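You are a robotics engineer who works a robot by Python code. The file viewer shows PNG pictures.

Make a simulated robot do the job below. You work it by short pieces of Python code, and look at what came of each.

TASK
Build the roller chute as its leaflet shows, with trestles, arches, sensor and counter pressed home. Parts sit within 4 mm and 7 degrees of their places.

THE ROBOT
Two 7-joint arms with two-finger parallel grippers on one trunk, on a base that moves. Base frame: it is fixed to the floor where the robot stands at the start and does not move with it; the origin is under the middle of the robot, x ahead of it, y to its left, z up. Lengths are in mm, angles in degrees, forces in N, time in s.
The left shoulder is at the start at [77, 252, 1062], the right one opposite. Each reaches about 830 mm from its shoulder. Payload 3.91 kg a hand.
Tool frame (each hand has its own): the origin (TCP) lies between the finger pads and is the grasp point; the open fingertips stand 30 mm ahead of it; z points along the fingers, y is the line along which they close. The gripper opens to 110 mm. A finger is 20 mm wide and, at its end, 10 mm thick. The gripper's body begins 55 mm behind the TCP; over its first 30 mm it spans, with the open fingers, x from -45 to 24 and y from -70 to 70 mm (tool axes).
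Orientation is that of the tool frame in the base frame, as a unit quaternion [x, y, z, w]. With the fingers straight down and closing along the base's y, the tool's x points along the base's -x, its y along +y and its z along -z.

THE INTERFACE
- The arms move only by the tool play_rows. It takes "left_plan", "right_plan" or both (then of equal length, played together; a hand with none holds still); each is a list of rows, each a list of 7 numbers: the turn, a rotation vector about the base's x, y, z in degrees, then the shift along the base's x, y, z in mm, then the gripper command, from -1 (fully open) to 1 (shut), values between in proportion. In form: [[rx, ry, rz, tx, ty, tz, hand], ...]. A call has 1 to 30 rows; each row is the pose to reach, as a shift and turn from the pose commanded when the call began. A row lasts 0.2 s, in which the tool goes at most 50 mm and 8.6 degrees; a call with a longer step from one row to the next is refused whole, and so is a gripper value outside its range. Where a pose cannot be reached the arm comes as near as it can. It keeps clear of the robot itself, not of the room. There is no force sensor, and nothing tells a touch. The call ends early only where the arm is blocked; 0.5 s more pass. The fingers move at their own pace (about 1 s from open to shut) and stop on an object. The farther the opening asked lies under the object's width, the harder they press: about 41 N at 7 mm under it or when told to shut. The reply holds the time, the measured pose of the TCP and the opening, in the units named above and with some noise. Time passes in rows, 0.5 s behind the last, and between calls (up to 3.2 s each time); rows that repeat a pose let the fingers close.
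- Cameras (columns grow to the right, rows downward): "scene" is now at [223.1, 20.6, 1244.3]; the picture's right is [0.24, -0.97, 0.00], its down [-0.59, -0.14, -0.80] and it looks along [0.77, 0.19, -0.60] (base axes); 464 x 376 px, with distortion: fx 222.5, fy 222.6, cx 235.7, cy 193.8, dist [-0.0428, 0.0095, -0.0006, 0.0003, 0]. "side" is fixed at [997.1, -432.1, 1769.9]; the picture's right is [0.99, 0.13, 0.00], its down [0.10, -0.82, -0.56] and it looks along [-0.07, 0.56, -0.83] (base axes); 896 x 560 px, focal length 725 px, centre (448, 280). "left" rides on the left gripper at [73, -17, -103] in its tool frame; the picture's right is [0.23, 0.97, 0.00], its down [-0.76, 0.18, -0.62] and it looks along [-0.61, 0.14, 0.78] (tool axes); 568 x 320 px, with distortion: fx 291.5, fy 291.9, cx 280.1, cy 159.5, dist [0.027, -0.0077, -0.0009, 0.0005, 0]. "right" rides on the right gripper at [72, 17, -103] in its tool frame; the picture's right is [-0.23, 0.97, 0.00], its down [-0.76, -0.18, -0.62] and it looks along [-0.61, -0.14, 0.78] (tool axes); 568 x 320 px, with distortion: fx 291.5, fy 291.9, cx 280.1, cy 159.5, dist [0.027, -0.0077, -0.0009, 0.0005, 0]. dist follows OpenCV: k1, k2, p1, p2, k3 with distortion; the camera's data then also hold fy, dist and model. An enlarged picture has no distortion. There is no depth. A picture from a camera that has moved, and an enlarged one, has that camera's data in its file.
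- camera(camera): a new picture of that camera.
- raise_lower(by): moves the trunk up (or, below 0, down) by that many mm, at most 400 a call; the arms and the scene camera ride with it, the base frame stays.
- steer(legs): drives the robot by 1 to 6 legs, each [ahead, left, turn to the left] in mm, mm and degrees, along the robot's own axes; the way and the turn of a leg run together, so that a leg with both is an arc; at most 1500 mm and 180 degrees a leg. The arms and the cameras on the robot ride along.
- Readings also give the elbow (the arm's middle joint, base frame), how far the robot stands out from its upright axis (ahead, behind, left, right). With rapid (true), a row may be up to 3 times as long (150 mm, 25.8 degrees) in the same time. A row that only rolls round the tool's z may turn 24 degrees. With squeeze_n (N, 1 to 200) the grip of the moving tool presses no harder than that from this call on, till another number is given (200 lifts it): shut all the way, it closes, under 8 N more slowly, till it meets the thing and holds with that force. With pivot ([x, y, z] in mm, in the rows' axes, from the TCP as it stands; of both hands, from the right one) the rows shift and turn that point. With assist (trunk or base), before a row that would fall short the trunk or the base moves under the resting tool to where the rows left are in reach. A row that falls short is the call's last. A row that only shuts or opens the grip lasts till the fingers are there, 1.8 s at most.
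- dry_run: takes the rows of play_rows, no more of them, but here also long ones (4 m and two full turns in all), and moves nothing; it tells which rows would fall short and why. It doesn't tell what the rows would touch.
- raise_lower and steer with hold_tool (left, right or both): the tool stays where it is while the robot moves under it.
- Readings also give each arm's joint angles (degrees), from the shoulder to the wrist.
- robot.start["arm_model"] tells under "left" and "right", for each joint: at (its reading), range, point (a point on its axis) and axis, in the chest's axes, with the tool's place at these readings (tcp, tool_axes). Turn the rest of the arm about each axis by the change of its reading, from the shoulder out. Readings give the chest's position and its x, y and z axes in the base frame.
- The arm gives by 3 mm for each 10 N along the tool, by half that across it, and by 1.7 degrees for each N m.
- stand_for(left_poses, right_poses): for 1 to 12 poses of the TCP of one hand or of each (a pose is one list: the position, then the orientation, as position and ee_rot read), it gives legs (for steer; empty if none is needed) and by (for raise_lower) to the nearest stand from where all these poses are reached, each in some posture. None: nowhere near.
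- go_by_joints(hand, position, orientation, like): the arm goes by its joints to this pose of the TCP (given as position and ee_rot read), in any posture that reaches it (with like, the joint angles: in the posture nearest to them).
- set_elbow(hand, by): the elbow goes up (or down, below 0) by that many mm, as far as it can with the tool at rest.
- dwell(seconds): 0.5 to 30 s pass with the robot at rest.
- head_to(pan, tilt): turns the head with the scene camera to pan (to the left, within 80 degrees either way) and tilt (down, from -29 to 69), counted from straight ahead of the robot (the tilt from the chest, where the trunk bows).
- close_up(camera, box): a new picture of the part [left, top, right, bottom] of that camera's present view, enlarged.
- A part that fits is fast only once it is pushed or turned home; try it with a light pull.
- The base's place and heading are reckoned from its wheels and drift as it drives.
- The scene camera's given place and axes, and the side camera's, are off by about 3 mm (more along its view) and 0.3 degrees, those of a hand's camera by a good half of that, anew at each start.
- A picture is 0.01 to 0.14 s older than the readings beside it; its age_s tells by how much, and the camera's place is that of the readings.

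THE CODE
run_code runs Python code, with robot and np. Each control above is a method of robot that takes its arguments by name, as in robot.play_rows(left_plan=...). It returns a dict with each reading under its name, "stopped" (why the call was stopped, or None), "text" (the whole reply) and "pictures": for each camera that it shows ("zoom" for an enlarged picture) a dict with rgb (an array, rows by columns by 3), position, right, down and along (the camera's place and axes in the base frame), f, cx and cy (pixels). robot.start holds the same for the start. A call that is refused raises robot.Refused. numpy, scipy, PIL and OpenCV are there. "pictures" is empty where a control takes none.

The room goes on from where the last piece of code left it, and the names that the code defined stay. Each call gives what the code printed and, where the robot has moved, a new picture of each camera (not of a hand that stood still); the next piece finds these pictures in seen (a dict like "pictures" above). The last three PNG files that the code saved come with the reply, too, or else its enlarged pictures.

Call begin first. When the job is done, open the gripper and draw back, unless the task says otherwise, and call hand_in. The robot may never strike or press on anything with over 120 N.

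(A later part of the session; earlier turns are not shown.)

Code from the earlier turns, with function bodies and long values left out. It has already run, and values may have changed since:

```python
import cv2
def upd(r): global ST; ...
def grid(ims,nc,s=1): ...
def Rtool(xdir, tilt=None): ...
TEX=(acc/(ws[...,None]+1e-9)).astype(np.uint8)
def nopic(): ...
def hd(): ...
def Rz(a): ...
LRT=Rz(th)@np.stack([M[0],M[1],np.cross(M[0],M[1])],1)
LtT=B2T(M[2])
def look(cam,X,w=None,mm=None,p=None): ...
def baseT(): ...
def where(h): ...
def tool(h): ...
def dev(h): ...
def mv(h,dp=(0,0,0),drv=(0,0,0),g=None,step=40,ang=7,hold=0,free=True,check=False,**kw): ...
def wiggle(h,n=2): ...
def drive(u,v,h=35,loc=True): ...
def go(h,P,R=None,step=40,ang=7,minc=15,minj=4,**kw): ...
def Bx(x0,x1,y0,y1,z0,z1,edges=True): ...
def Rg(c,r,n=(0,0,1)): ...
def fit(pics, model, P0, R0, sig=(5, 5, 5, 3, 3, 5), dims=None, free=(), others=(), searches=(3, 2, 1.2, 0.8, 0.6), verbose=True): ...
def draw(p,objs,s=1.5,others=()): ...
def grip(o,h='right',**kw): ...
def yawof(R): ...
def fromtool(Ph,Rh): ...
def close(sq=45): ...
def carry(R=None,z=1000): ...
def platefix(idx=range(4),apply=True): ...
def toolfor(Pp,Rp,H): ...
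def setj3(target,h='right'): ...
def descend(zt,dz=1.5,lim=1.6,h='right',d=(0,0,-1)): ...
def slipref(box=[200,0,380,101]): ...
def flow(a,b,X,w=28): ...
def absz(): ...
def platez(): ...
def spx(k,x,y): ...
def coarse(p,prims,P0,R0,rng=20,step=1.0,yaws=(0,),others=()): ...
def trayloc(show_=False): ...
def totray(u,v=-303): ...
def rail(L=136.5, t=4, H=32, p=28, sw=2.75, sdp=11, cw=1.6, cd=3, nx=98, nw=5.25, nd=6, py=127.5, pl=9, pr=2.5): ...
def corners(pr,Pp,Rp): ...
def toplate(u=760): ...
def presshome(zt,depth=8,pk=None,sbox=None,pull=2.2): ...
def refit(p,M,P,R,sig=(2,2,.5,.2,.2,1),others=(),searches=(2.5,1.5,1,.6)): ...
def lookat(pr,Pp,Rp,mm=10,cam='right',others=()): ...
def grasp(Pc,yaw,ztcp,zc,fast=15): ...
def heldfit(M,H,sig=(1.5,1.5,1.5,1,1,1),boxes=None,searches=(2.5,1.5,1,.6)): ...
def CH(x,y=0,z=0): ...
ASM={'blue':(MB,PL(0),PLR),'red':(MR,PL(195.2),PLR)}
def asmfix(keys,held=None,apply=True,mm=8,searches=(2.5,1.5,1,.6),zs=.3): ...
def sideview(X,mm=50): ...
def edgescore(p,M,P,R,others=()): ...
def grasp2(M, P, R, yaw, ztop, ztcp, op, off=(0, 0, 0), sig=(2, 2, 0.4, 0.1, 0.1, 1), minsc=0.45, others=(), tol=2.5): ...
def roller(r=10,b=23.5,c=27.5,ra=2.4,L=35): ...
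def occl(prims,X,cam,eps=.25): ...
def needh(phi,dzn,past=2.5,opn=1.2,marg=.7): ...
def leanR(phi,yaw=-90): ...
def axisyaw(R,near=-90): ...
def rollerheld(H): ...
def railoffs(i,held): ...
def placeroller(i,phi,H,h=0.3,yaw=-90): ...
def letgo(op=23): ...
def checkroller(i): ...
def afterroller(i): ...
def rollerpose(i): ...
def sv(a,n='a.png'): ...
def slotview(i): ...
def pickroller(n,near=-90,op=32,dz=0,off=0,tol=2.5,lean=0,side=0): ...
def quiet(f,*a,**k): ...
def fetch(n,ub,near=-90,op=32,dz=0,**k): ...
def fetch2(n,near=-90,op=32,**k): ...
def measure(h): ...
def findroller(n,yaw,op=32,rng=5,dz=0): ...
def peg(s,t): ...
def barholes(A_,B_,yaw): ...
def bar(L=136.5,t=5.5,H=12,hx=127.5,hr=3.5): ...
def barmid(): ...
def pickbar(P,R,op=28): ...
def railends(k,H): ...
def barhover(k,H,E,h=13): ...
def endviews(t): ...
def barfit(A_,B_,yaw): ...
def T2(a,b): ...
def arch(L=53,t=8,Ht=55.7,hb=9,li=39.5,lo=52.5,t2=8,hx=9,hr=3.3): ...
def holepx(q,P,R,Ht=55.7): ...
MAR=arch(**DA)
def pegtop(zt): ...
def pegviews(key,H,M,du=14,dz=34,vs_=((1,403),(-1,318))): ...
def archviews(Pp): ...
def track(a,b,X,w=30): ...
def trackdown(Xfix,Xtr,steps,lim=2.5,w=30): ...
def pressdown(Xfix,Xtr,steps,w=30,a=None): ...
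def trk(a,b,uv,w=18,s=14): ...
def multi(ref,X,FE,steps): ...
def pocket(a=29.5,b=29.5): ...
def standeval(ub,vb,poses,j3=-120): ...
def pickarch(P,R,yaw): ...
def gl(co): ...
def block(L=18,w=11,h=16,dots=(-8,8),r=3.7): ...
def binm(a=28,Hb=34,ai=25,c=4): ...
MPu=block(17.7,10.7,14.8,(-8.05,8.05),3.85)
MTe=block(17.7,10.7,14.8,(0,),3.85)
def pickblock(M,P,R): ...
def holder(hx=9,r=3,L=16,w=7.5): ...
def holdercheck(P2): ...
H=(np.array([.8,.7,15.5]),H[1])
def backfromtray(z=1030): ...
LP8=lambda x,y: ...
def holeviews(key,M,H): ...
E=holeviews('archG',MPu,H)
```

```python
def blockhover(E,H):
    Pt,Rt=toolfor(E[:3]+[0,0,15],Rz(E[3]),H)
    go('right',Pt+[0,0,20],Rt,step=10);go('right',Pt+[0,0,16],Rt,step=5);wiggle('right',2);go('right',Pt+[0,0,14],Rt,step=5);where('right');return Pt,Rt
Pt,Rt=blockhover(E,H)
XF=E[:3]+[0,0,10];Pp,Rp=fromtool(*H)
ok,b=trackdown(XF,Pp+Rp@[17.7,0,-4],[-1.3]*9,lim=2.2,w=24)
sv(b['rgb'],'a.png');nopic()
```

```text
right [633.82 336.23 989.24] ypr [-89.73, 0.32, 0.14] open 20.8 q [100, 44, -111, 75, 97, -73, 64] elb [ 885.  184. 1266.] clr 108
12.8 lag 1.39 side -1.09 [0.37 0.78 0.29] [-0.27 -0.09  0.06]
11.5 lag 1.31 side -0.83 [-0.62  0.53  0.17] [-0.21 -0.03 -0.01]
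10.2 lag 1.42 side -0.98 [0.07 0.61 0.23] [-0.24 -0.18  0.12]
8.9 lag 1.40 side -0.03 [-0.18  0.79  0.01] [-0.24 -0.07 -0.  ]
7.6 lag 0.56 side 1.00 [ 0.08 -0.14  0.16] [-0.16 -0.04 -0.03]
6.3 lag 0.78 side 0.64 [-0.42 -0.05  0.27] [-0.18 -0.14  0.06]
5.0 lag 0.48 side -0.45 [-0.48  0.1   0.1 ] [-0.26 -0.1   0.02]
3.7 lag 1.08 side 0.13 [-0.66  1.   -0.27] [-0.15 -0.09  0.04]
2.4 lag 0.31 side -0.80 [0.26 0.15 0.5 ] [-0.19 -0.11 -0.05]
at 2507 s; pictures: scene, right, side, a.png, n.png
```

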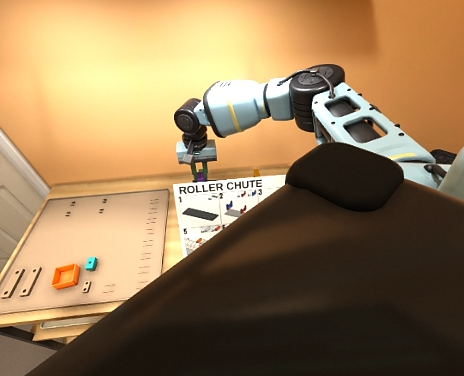

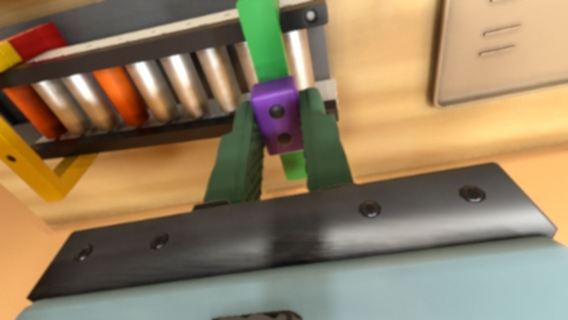

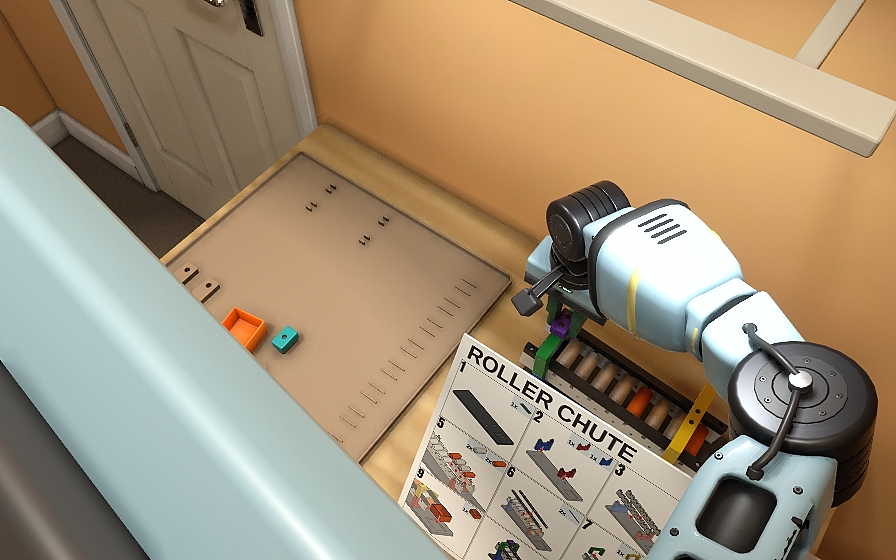

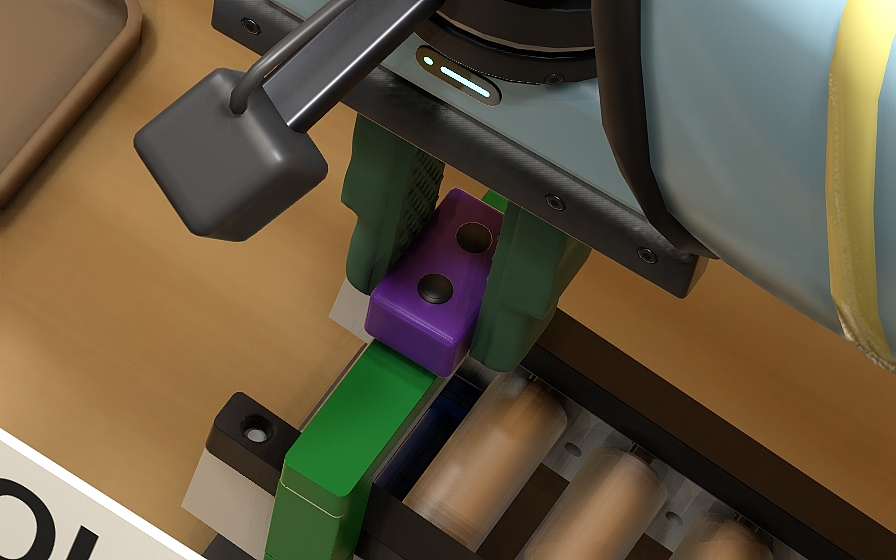

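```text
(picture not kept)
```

```python
F3=dict(dot=(435,289),arch=(345,492),barN=(257,429));r1=sideview(XF)
for i in range(14):
    b=multi(r1,XF,F3,[-1.3])
    if dev('right')[0][2]>7.5: break
print(absz()-Pt[2]);sv(b['rgb'],'a.png');nopic()
```

```text
cmd 976.2 real 976.3 [0.1 1.2 0.1] [-0.2 -0.1 -0.1] dot [-0.8  3.8] arch [-0.  0.] barN [-0.  0.]
cmd 974.9 real 975.0 [0.1 0.4 0.1] [-0.2 -0.2  0. ] dot [-1.2  6. ] arch [-0. -0.] barN [-0.  0.]
cmd 973.6 real 974.1 [-0.5  0.9  0.5] [-0.1  0.1  0. ] dot [-1.2  5.4] arch [-0.4 -0.5] barN [-0. -0.]
cmd 972.3 real 974.1 [-0.7  0.9  1.7] [-0.1  0.1 -0. ] dot [-1.3  5.2] arch [ 0.1 -0.7] barN [ 0. -0.]
cmd 971.0 real 974.1 [-0.7  0.9  3. ] [-0.1  0.1 -0. ] dot [-1.3  5.2] arch [ 0.  -0.8] barN [ 0. -0.]
cmd 969.7 real 974.1 [-0.7  0.9  4.4] [-0.   0.1 -0. ] dot [-1.4  5.2] arch [-0. -1.] barN [ 0. -0.]
cmd 968.4 real 974.1 [-0.7  0.9  5.7] [-0.   0.1 -0. ] dot [-1.5  5.1] arch [-1. -0.] barN [ 0. -0.]
cmd 967.1 real 974.1 [-0.7  0.9  7. ] [-0.   0.1 -0. ] dot [-1.6  5.1] arch [-1.  -0.1] barN [ 0. -0.]
cmd 965.8 real 974.1 [-0.7  0.9  8.2] [-0.   0.1 -0. ] dot [-1.6  5.1] arch [-1.  -0.1] barN [ 0. -0.]
-1.032698936717452
at 2515 s; pictures: scene, side, a.png, n.png
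```

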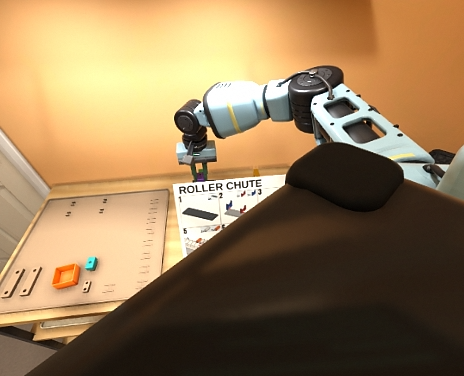

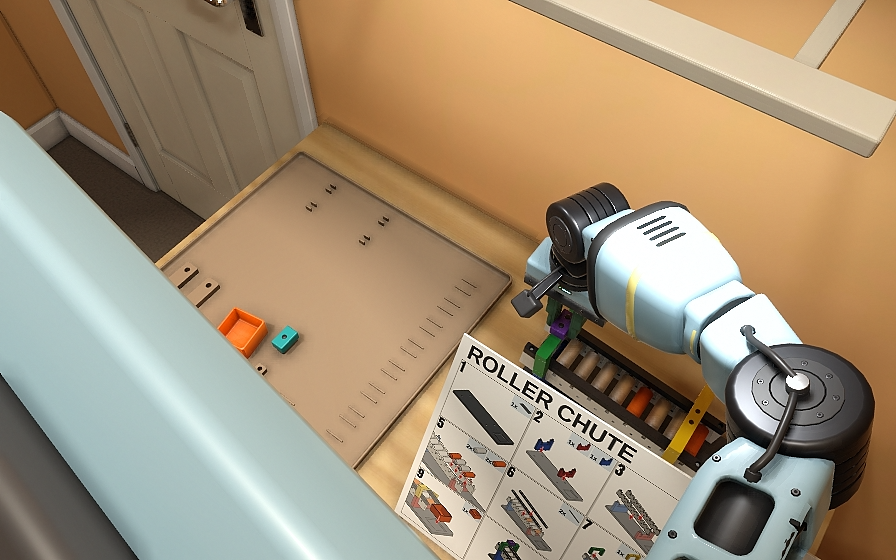

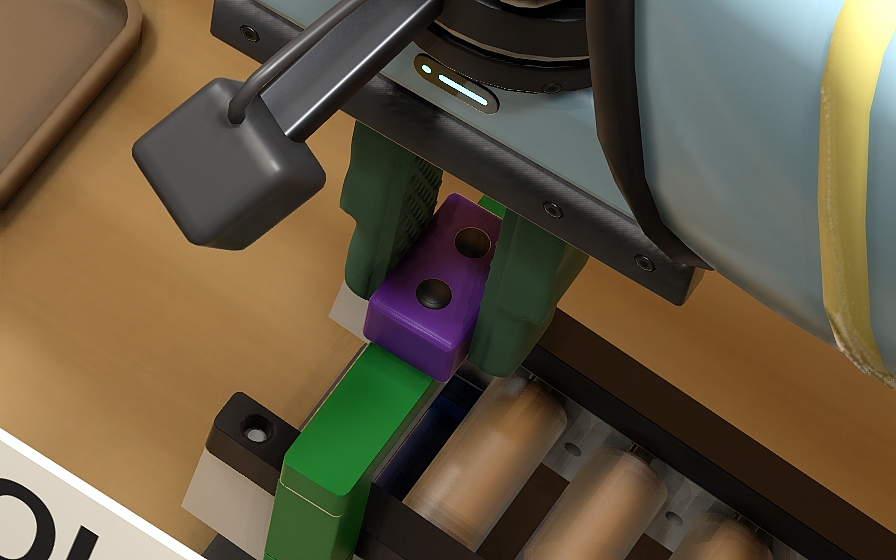

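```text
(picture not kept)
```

```python
def pulltest(XF,F,p=.85):
    zs=absz();print('ease to',zs);b=multi(r1,XF,F,[zs-.2-tool('right')[0][2]])
    upd(robot.dwell(seconds=1.0));r2=sideview(XF)
    return multi(r2,XF,F,[p,p,-2*p])
F3=dict(dot=(434,294),arch=(345,492),barN=(257,429))
b=pulltest(XF,F3,.9);nopic()
```

```text
ease to 974.076093311367
cmd 973.9 real 974.1 [-0.6  1.   0.3] [-0.1  0.1  0. ] dot [-1.1  5.2] arch [ 0.2 -0.7] barN [ 0.1 -0.1]
cmd 974.8 real 974.1 [-0.6  1.  -0.7] [-0.1  0.1  0. ] dot [ 0.1 -0. ] arch [0. 0.] barN [ 0. -0.]
cmd 975.7 real 974.1 [-0.6  1.  -1.6] [-0.1  0.1 -0. ] dot [ 0.1 -0.1] arch [ 0. -0.] barN [ 0. -0.]
cmd 973.9 real 974.1 [-0.6  0.9  0.3] [-0.1  0.1  0. ] dot [-0.1 -0. ] arch [-0. -0.] barN [-0. -0.]
at 2521 s; pictures: scene, side, n.png
```

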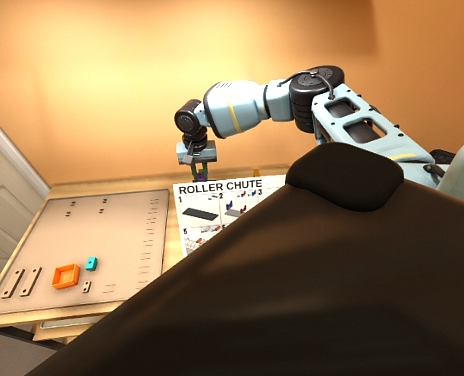

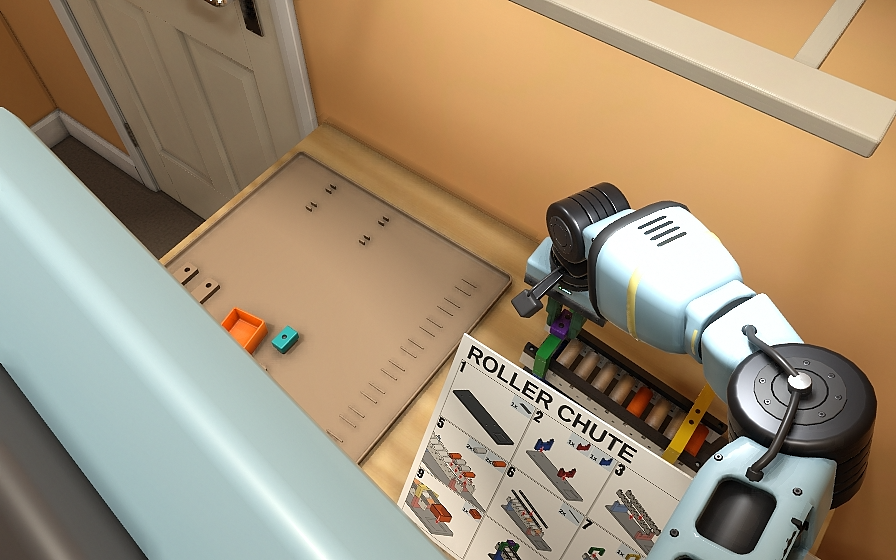

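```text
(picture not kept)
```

```python
r2=sideview(XF);b=multi(r2,XF,F3,[1.5,1.0,-2.0]);nopic()
```

```text
cmd 975.4 real 974.1 [-0.6  1.  -1.3] [-0.1  0.1 -0. ] dot [ 0.1 -0. ] arch [0.1 0.1] barN [ 0. -0.]
cmd 976.4 real 974.1 [-0.5  1.  -2.3] [-0.1  0.1 -0. ] dot [ 0.2 -0.1] arch [0.1 0.1] barN [ 0.1 -0. ]
cmd 974.4 real 974.1 [-0.6  0.9 -0.3] [-0.1  0.1  0. ] dot [-0. -0.] arch [-0. -0.] barN [ 0. -0.]
at 2523 s; pictures: scene, side, n.png
```

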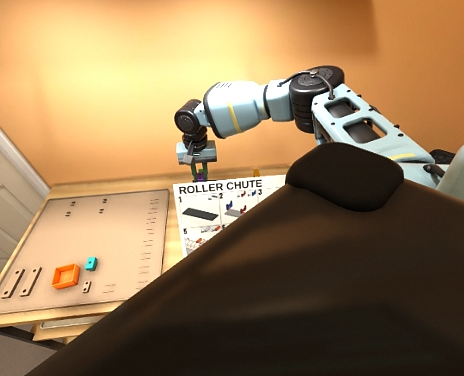

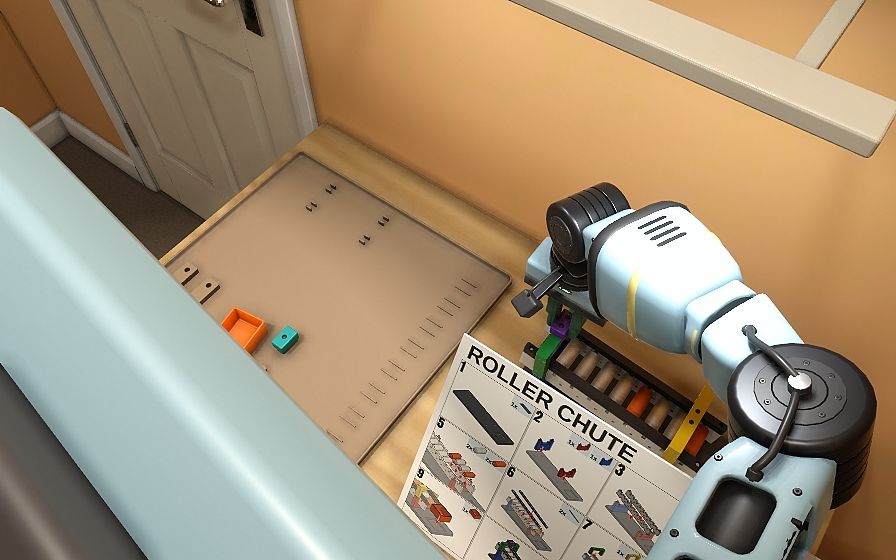

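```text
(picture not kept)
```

```python
mv('right',[0,0,-.8],free=False);Pp,Rp=fromtool(*H);ASM['pu']=(MPu,np.r_[Pp[:2],959.0],Rp);grip(38);mv('right',[0,0,22],step=6);mv('right',[0,0,40]);grip(70)
sv(sideview(XF)['rgb'],'a2.png')
carry(Rtool(-90),z=1030);totray(200);drive(200,-480,35,loc=False)
go('right',[288,148,930],Rtool(-90));go('right',[290,150,895],Rtool(-90),step=15);wiggle('right',2);where('right')
P=np.array([285.5,145.5,826.2]);p=lookat(MTe,P,Rz(-90),14);P,R=coarse(p,MTe,P,Rz(-90),10,.7,(-1.5,0,1.5));P,R=refit(p,MTe,P,R,sig=(2,2,.1,.05,.05,1))
sv(draw(p,[(MTe,P,R)],1),'a.png');nopic()
```

```text
coarse 0.36 (next 0.22) [6. 2.] 0
fit dx [ 0.08  0.29 -0.    0.   -0.   -0.21] n 183 of 219 med 0.20 sd [0.28 0.29 0.05 0.02 0.02 0.05] {}
trayloc [6.08 2.29] 0.21 base [ 196.5  -302.73   35.2 ]
large innovation [-0.65  0.48  7.56]
right [290.71 150.71 894.5 ] ypr [-89.73, 0.23, -0.31] open 69.6 q [91, 57, -115, 80, 92, -61, 58] elb [ 506.  -17. 1231.] clr 162
coarse 0.66 (next 0.41) [-2.3 -0.9] -1.5
fit dx [-0.17  0.31 -0.01 -0.01  0.    1.08] n 117 of 119 med 0.08 sd [0.09 0.04 0.1  0.05 0.05 0.21] {}
[283.51 144.77 826.19] yaw -90.42
at 2556 s; pictures: scene, right, left, side, a2.png, a.png, n.png
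```

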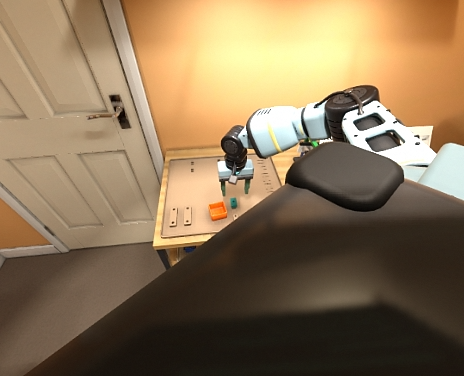

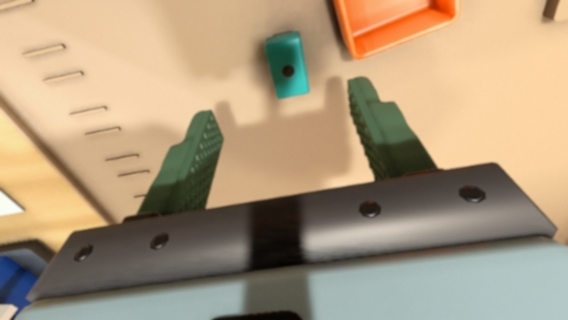

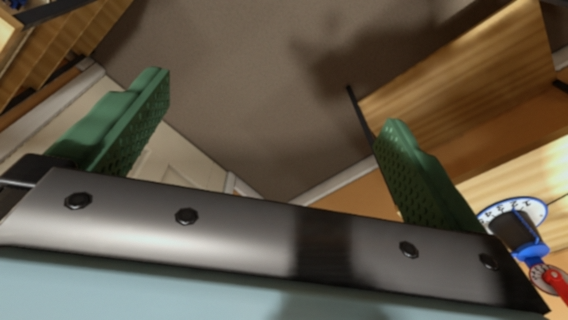

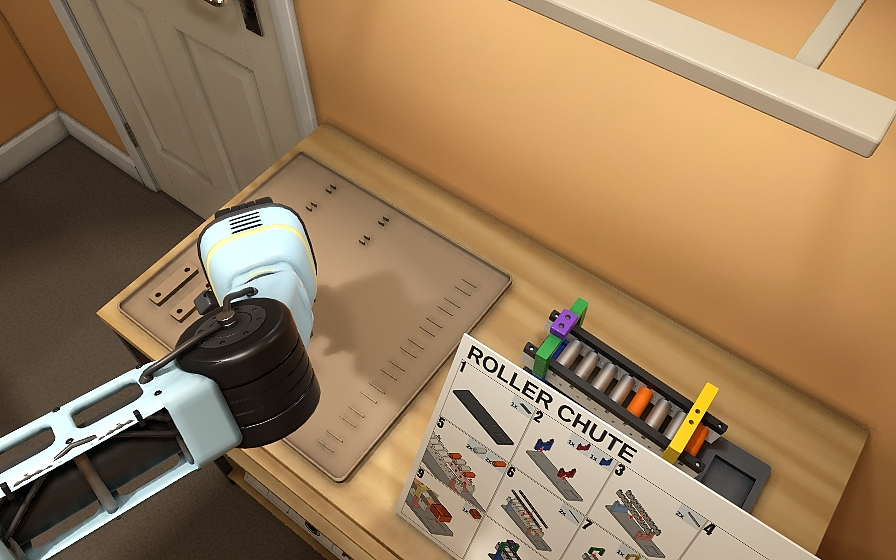

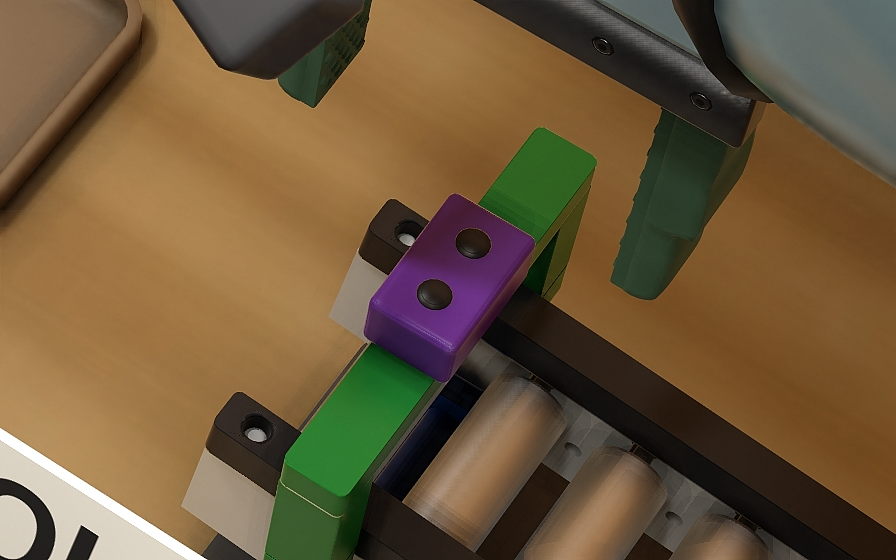

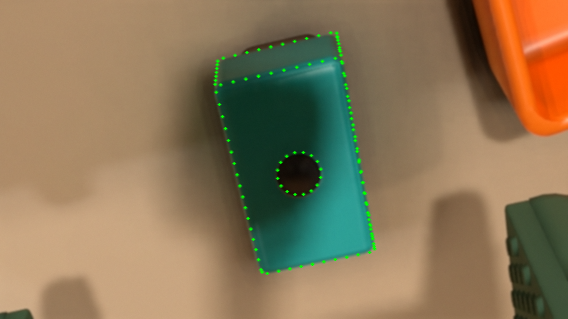

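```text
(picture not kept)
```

```python
H=pickblock(MTe,P,R);P0=tool('right')[0].copy()
import shutil;shutil.copy('a.png','a2.png')
mv('right',[6,6,-20]);Ph=holdercheck(P);print(P0);nopic()
```

```text
fit dx [-0.49  0.42 -0.01 -0.   -0.   -0.29] n 119 of 119 med 0.19 sd [0.12 0.06 0.19 0.05 0.05 0.27] {}
[283.94 145.25 826.18] yaw -90.71
hover check shift [ 0.43  0.48 -0.01] score 0.99
4.5:(-0.8 -0.2 -0.1|-0.3 -0.0) 2.1:(0.3 -0.5 0.7|-0.2 -0.0) 0.0:(0.4 -0.0 -0.3|-0.2 -0.1)
4.0:(-0.0 -0.1 -0.6|-0.2 -0.1) 0.0:(-0.7 -1.1 0.3|-0.2 -0.0)
fit dx [-0.02 -0.25  0.   -0.01 -0.01  0.02] n 114 of 119 med 0.16 sd [0.13 0.05 0.19 0.05 0.05 0.25] {}
[283.69 145.28 826.19] yaw -90.70
[-0.29  0.78 16.31] (array([-0.68, -1.12,  0.32]), array([-0.19, -0.02,  0.06]))
closed: opening 21.0 dev [-0.64 -1.08  0.32] [-0.19 -0.03  0.05]
closed: opening 21.0 dev [-0.63 -1.08  0.32] [-0.19 -0.03  0.05]
[-0.98 -0.4   0.32] [-0.13  0.18  0.72] [-0.48 -0.6  -0.42] [ 0.73 -0.52 -0.38] [ 0.03 -0.08 -0.3 ] held before [-0.29  0.8  16.31]
fit dx [-0.41  0.12 -0.37 -0.07 -0.31 -0.  ] n 78 of 82 med 0.11 sd [0.21 0.1  0.38 0.44 0.41 0.34] {}
held [-0.7   0.67 16.68] [[1.0, 0.0076, -0.0042], [0.0076, -1.0, -0.0015], [-0.0042, 0.0015, -1.0]]
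right [284.2  144.55 922.45] ypr [-90.22, -0.15, 0.03] open 21.0 q [95, 58, -115, 83, 93, -64, 60] elb [ 510.  -18. 1245.] clr 174
fit dx [-0.07  0.07  0.    0.   -0.   -0.3 ] n 90 of 105 med 0.05 sd [0.09 0.05 0.05 0.05 0.05 0.3 ] {'hx': 8.99, 'r': 3.48, 'L': 16.12, 'w': 7.95}
[283.59 144.83 811.4 ] -90.60292869056681
[284.2  144.55 922.45]
at 2583 s; pictures: scene, right, side, a2.png, a.png, n.png
```

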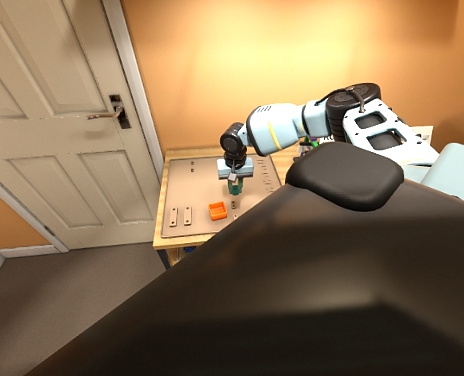

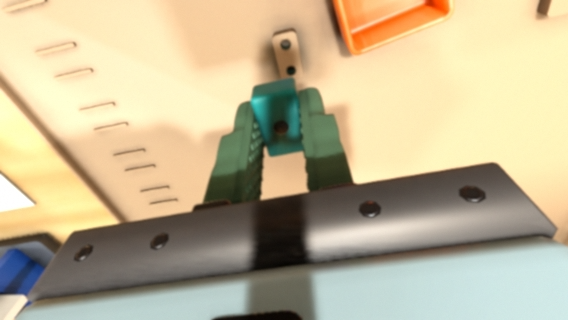

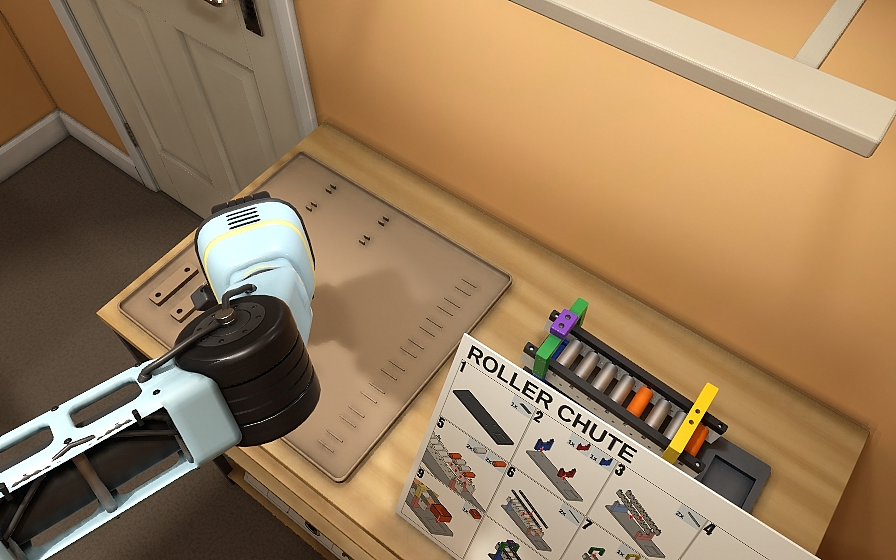

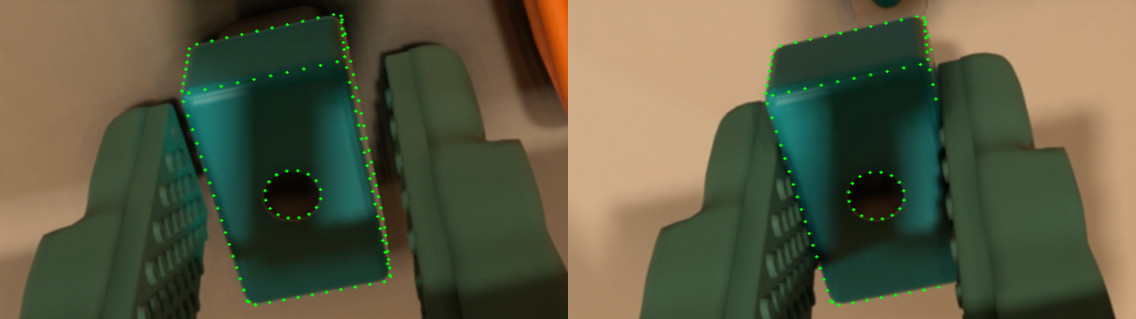

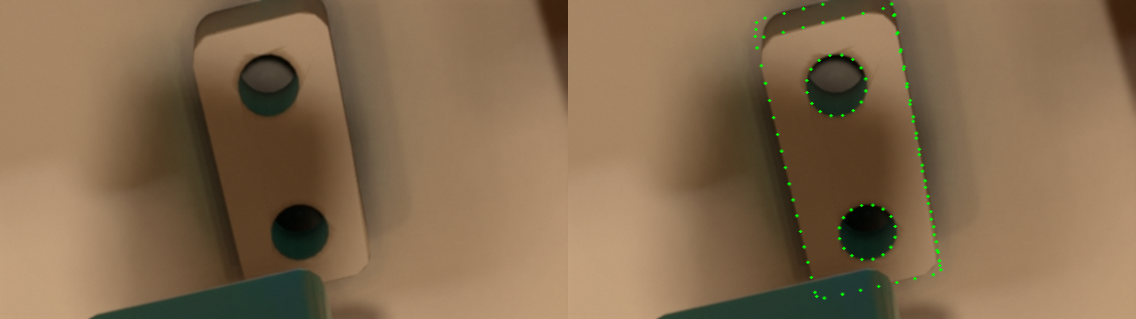

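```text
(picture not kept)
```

```python
H=(np.array([-.25,.7,15.6]),H[1])
backfromtray(z=1035);where('right');toplate(790);where('right')
E=holeviews('archY',MTe,H);where('right');nopic()
```

```text
large innovation [1.68 1.58 8.51]
right [ 219.38  339.31 1043.51] ypr [-90.27, 0.11, -0.24] open 21.0 q [106, 51, -110, 79, 98, -78, 62] elb [ 472.  170. 1288.] clr 123
loc 137 [5.02, -0.78, -0.01, -0.0, 0.0, 0.62] px 0.07 base [ 792.53 -298.44   34.72]
right [ 810.33  341.62 1043.94] ypr [-90.32, 0.37, -0.52] open 21.0 q [106, 51, -110, 79, 98, -78, 62] elb [1065.  170. 1290.] clr 147
large innovation [ 1.15 -0.52  4.48]
fit dx [ 0.4  -0.63  0.   -0.    0.    0.08] n 65 of 65 med 0.09 sd [0.11 0.06 0.05 0.02 0.02 0.27] {}
fit dx [ 0.12  0.23  0.    0.   -0.    0.16] n 67 of 67 med 0.11 sd [0.11 0.06 0.05 0.02 0.02 0.27] {}
[[828.0, 334.8, 870.32, -90.22], [828.87, 335.08, 870.32, -90.14]] [828.64 335.2  870.32]
right [831.28 364.83 974.43] ypr [-89.86, 0.02, 0.08] open 21.0 q [97, 49, -110, 71, 97, -72, 55] elb [1055.  173. 1256.] clr 108
at 2628 s; pictures: scene, right, left, side, a.png, n.png
```

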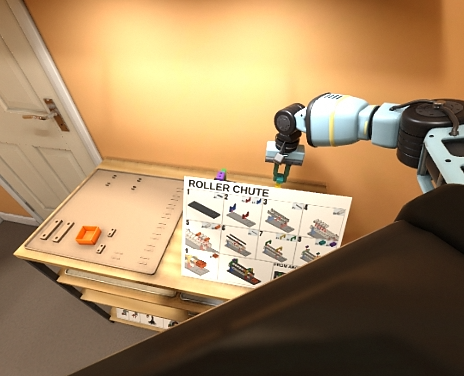

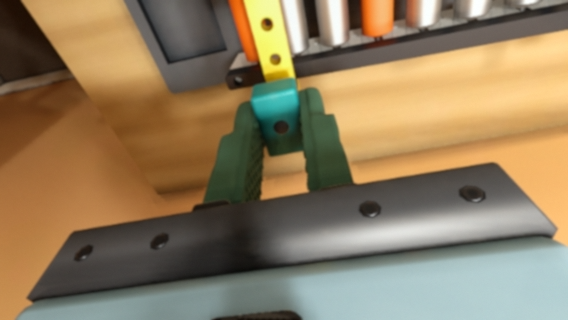

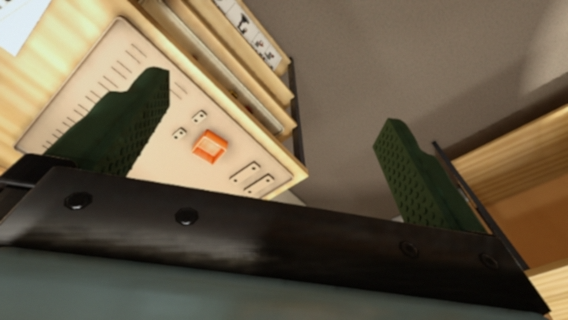

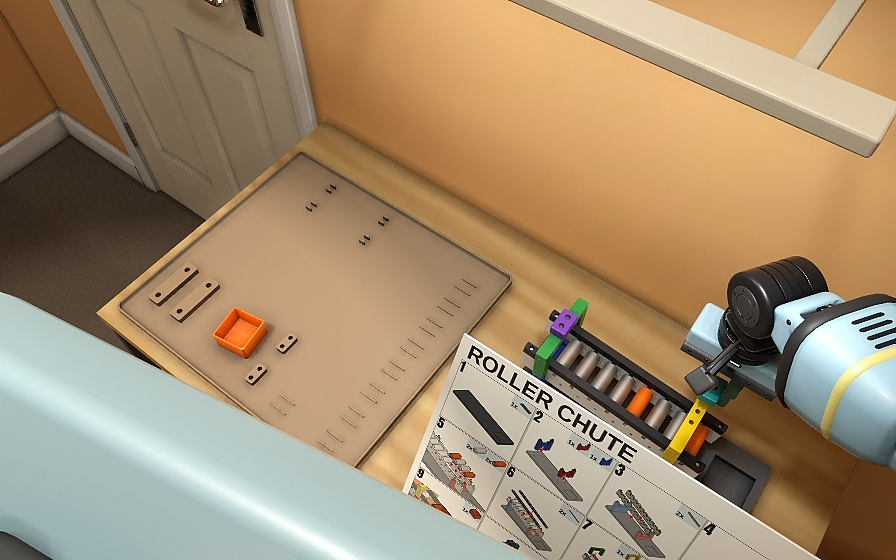

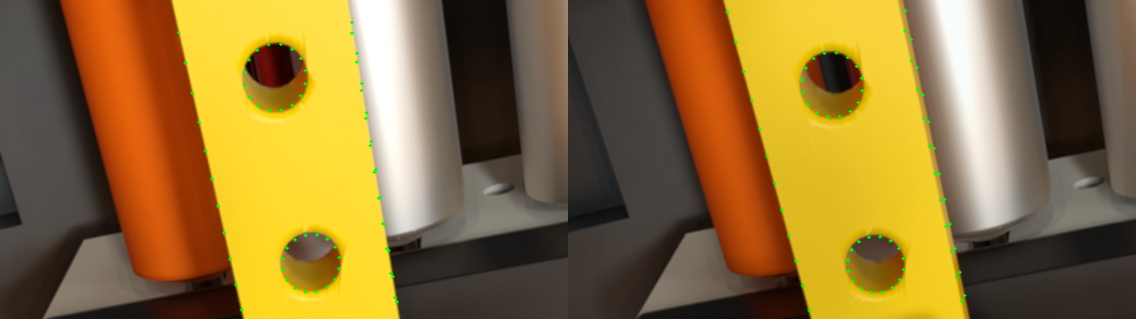

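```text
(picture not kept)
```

```python
Pt,Rt=blockhover(E,H)
oth=[(MTe,*fromtool(*H))];q=look('right',E[:3]+[0,-28,0],w=130)
Pq,Rq,_=fit([q],MAR,E[:3]-[0,0,54],Rz(E[3]),sig=(.5,2,.05,.02,.02,.05),others=oth,searches=(2,1.2,.8,.6));print(Pq,E,fromtool(*H)[0])
du=Pq[0]-fromtool(*H)[0][0];print(du)
if abs(du)<1.5: mv('right',[du*.7,0,0],free=False)
XF=E[:3]+[0,0,10];Pp,Rp=fromtool(*H)
ok,b=trackdown(XF,Pp+Rp@[17.7,8,-4],[-1.3]*9,lim=2.4,w=24)
sv(b['rgb'],'a.png');nopic()
```

```text
right [829.   334.67 968.89] ypr [-89.68, 0.17, 0.09] open 21.0 q [99, 52, -112, 80, 95, -70, 61] elb [1070.  171. 1259.] clr 92
fit dx [-0.24 -0.57  0.   -0.   -0.   -0.  ] n 41 of 41 med 0.12 sd [0.44 0.08 0.05 0.02 0.02 0.05] {}
[827.86 335.18 870.32] [828.44 334.94 924.32 -90.18] [828.32 334.96 953.29]
-0.45850777920236396
12.7 lag 0.22 side 0.06 [-0.18 -1.   -1.  ] [-0.31  0.    0.21]
11.4 lag 0.47 side 0.04 [ 0.03 -0.68  0.06] [-0.29  0.04  0.24]
10.1 lag 0.71 side 0.11 [ 0.44 -0.29  0.67] [-0.22  0.01  0.29]
8.8 lag 0.48 side 0.09 [ 0.29  0.31 -0.32] [-0.2  -0.01  0.25]
7.5 lag 0.72 side 0.15 [ 0.47 -0.5  -0.09] [-0.29  0.02  0.33]
6.2 lag -0.02 side 0.10 [ 0.72 -0.51 -0.84] [-0.09  0.15  0.24]
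4.9 lag 0.42 side 0.04 [-0.03 -0.1  -0.26] [-0.07  0.04  0.24]
3.6 lag 0.54 side 0.10 [ 0.02 -0.45 -0.82] [-0.03  0.01  0.2 ]
2.3 lag 0.10 side 0.07 [ 0.49 -0.42 -0.67] [-0.02  0.03  0.2 ]
at 2648 s; pictures: scene, right, side, a.png, n.png
```

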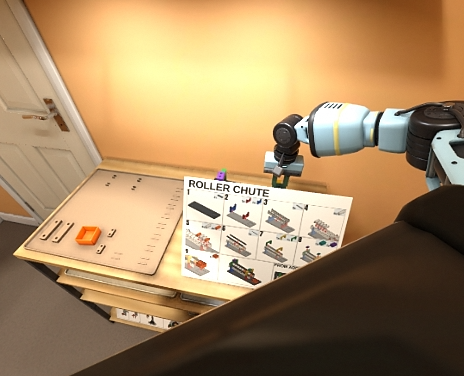

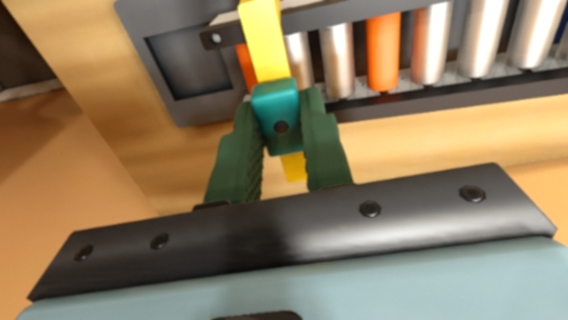

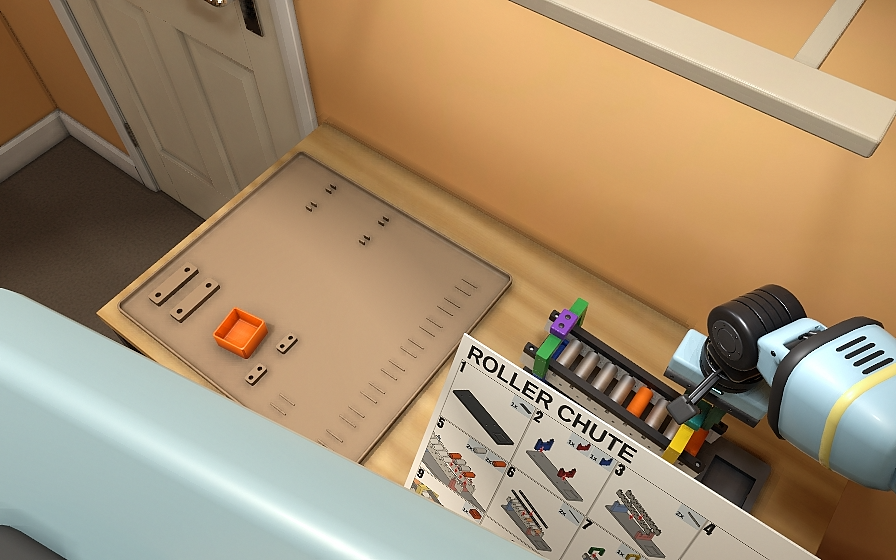

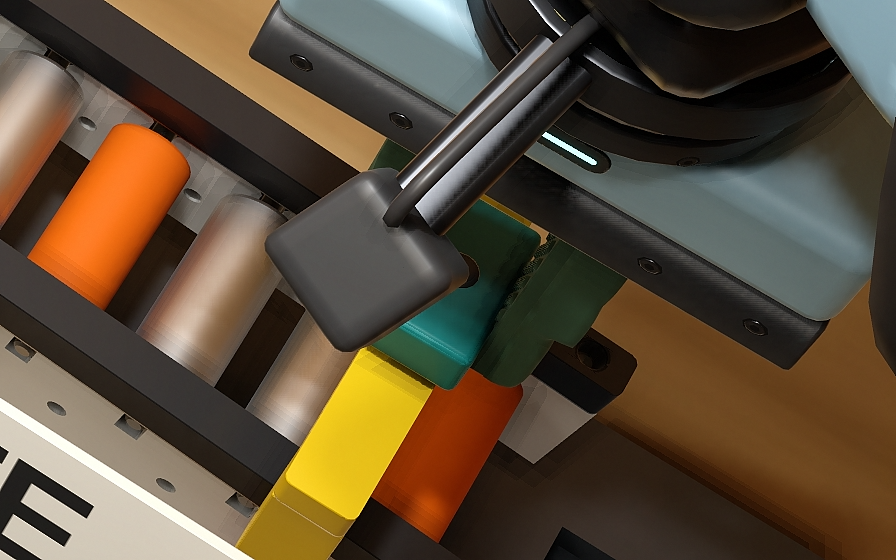

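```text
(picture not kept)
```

```python
F3=dict(blk=(455,378),arch=(350,516),rail=(166,485));r1=sideview(XF)
for i in range(14):
    b=multi(r1,XF,F3,[-1.0 if i<5 else -1.5])
    if dev('right')[0][2]>7.5: break
print(absz()-Pt[2]);sv(b['rgb'],'a.png');nopic()
```

```text
cmd 956.2 real 956.2 [-0.   0.2  0. ] [-0.1  0.1  0.2] blk [-0.9  1.1] arch [-0. -0.] rail [-0.  0.]
cmd 955.2 real 955.5 [0.3 0.6 0.3] [-0.1 -0.   0.2] blk [-1.7  2.2] arch [-0. -0.] rail [-0.  0.]
cmd 954.2 real 955.4 [ 0.4 -0.5  1.2] [-0.   0.1  0.3] blk [-2.4  3.1] arch [-0. -0.] rail [-0.  0.]
cmd 953.2 real 954.1 [0.4 0.1 0.9] [-0.2  0.1  0.3] blk [-2.8  2.8] arch [-0.2 -0.2] rail [-0.1  0. ]
cmd 952.2 real 954.1 [0.4 0.3 1.9] [-0.2  0.   0.3] blk [-2.8  2. ] arch [-1.   0.8] rail [-0.1  0. ]
cmd 950.7 real 954.1 [0.3 0.3 3.4] [-0.2  0.   0.3] blk [-2.9  1.8] arch [ 0.1 -0.6] rail [-0.1  0. ]
cmd 949.2 real 954.1 [0.2 0.3 4.9] [-0.2  0.   0.3] blk [-3.   1.7] arch [-0.8  0.3] rail [-0.1  0. ]
cmd 947.7 real 954.1 [0.2 0.3 6.4] [-0.2  0.   0.3] blk [-3.   1.6] arch [-0.8  0.1] rail [-0.1  0. ]
cmd 946.2 real 954.0 [0.2 0.3 7.8] [-0.2  0.   0.3] blk [-3.1  1.4] arch [-1. -0.] rail [-0.1  0. ]
-0.8792528504528718
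at 2656 s; pictures: scene, side, a.png, n.png
```

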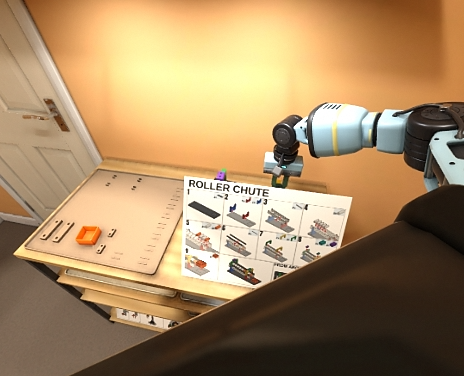

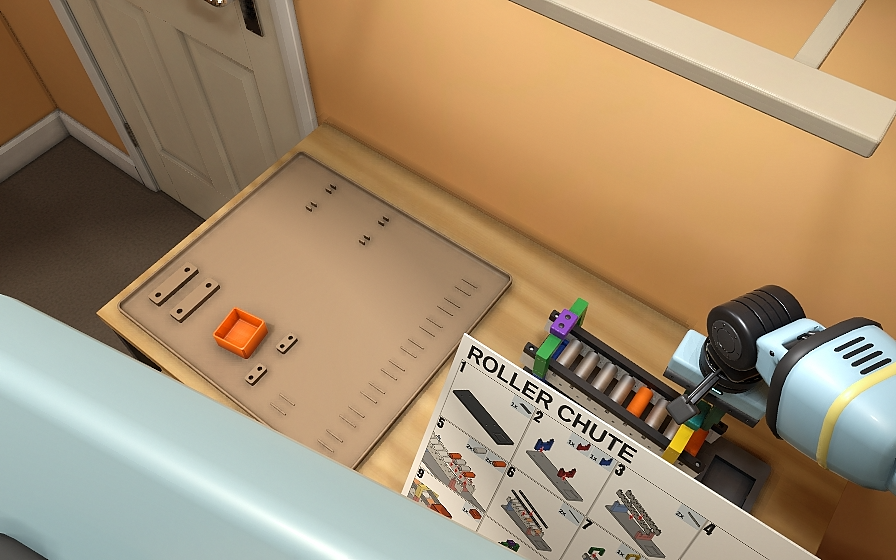

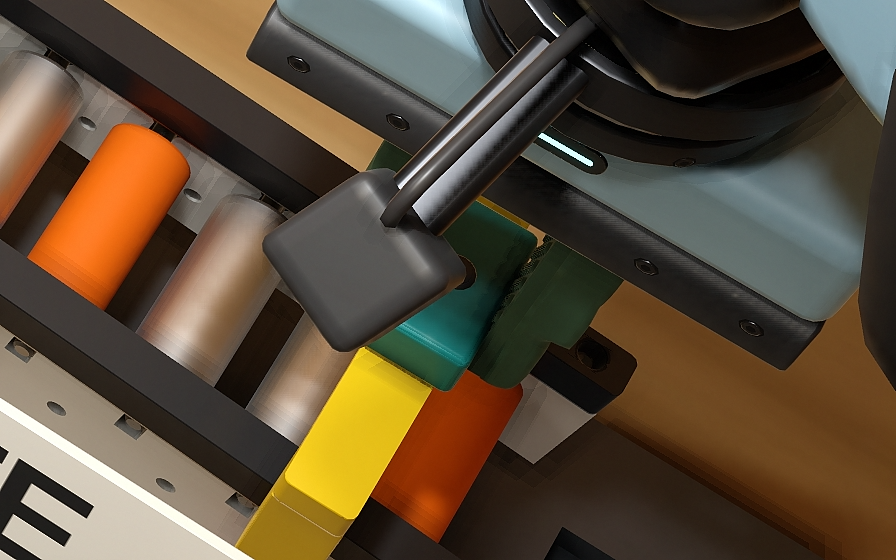

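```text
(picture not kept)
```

```python
b=multi(r1,XF,F3,[954.3-tool('right')[0][2]]);upd(robot.dwell(seconds=1.0));r2=sideview(XF)
F3=dict(blk=(452,380),arch=(350,516),rail=(166,485))
b=multi(r2,XF,F3,[1.1,1.0,-2.1]);nopic()
```

```text
cmd 954.3 real 954.1 [ 0.4  0.3 -0.2] [-0.2  0.1  0.3] blk [-2.5  1.9] arch [-0.1 -0.1] rail [-0.1  0.1]
cmd 955.4 real 954.1 [ 0.4  0.2 -1.3] [-0.2  0.1  0.3] blk [ 0. -0.] arch [-0. -0.] rail [-0.  0.]
cmd 956.4 real 954.1 [ 0.4  0.2 -2.3] [-0.2  0.1  0.3] blk [0. 0.] arch [0.1 0.1] rail [-0.  0.]
cmd 954.3 real 954.0 [ 0.3  0.3 -0.3] [-0.2  0.   0.3] blk [-0.1 -0. ] arch [-0.1 -0.1] rail [-0.  0.]
at 2661 s; pictures: scene, side, n.png
```

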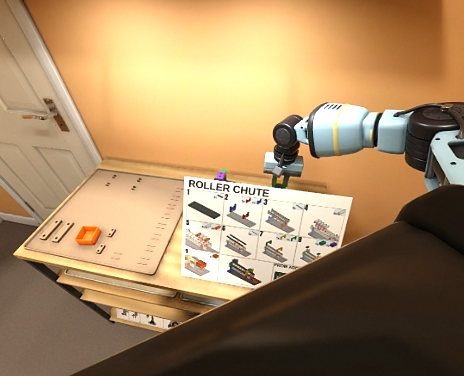

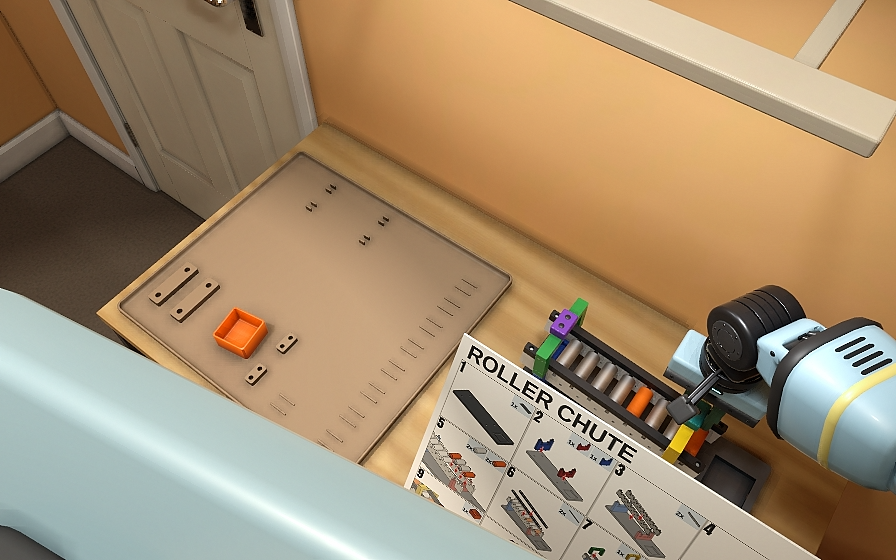

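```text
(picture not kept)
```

```python
mv('right',[0,0,-.7],free=False);Pp,Rp=fromtool(*H);ASM['te']=(MTe,np.r_[Pp[:2],938.8],Rp);grip(38);mv('right',[0,0,22],step=6);mv('right',[0,0,60]);grip(80)
sv(sideview(XF)['rgb'],'a2.png')
carry(Rtool(-90),z=1035);print(tool('right')[0]);totray(180);drive(180,-480,35,loc=False)
XB_=np.array([222,113,820.]);BNV=[]
go('right',[235,112,940],Rtool(-81));go('right',[235,108,905],Rtool(-81),step=15);wiggle('right',2);BNV.append(look('right',XB_,w=210))
go('right',[226,128,905],Rtool(9));wiggle('right',2);BNV.append(look('right',XB_,w=210))
sv(grid([q['rgb'] for q in BNV],2),'a.png'); where('right'); nopic()
```

```text
[ 807.43  334.73 1035.11]
coarse 0.43 (next 0.22) [7. 3.] 0
fit dx [-0.06 -0.21  0.    0.   -0.   -0.25] n 224 of 280 med 0.19 sd [0.28 0.28 0.05 0.02 0.02 0.04] {}
trayloc [6.94 2.79] 0.25 base [ 180.47 -305.44   35.27]
large innovation [0.21 1.23 6.38]
right [226.17 127.95 905.58] ypr [8.88, -0.4, 0.61] open 80.4 q [93, 53, -114, 85, 90, -63, -32] elb [ 464.  -10. 1237.] clr 206
at 2699 s; pictures: scene, right, left, side, a2.png, a.png, n.png
```

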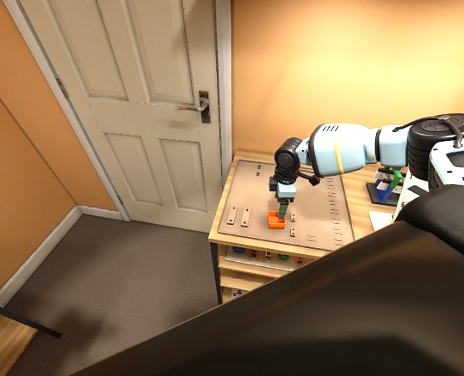

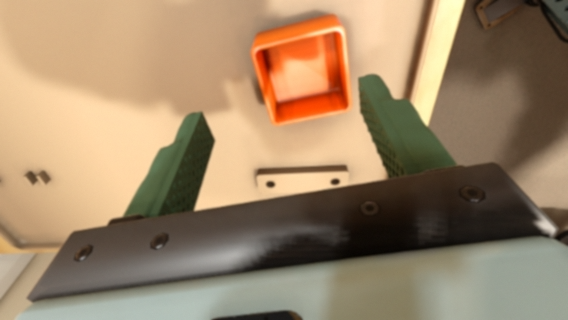

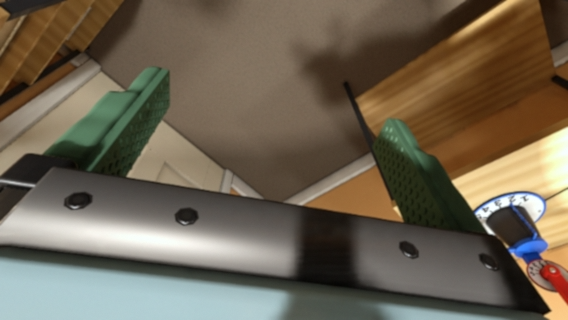

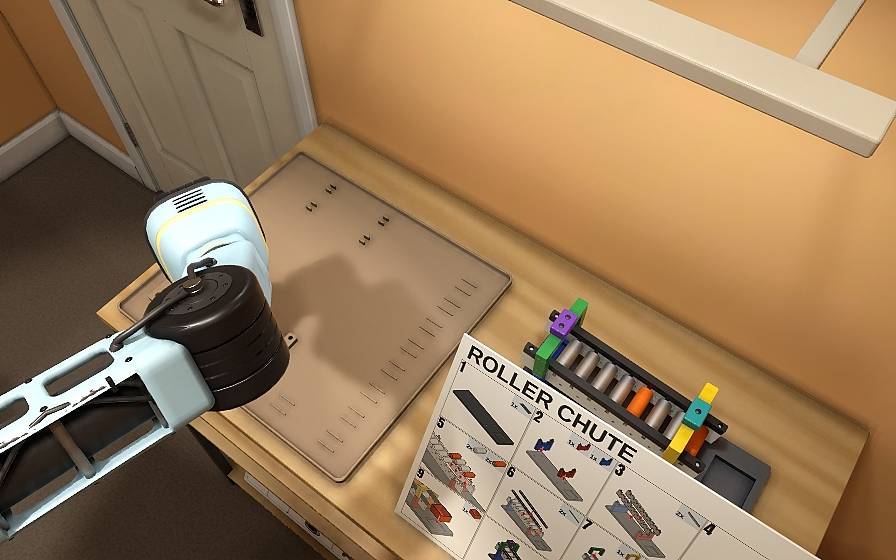

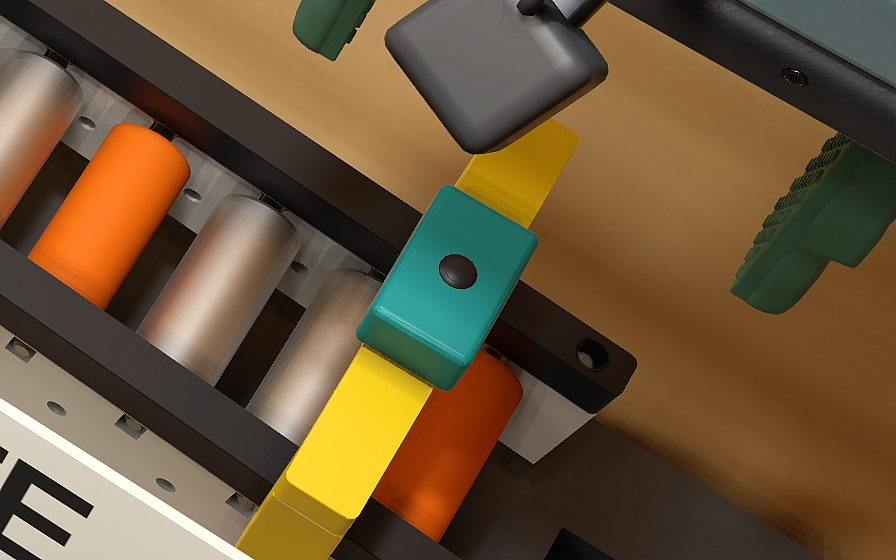

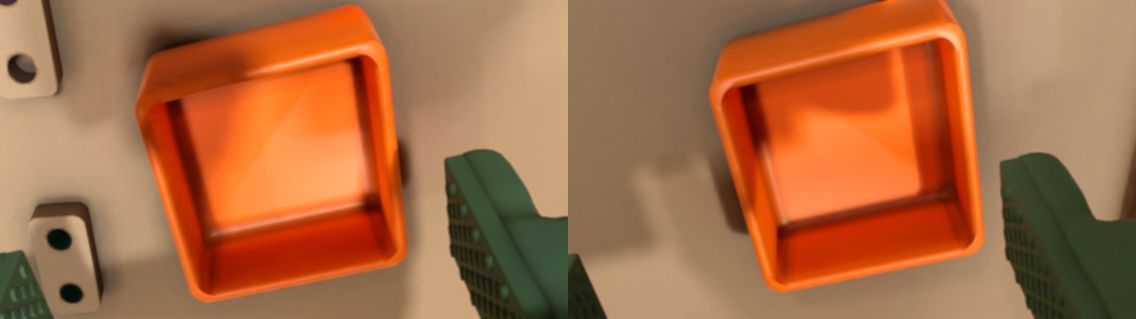

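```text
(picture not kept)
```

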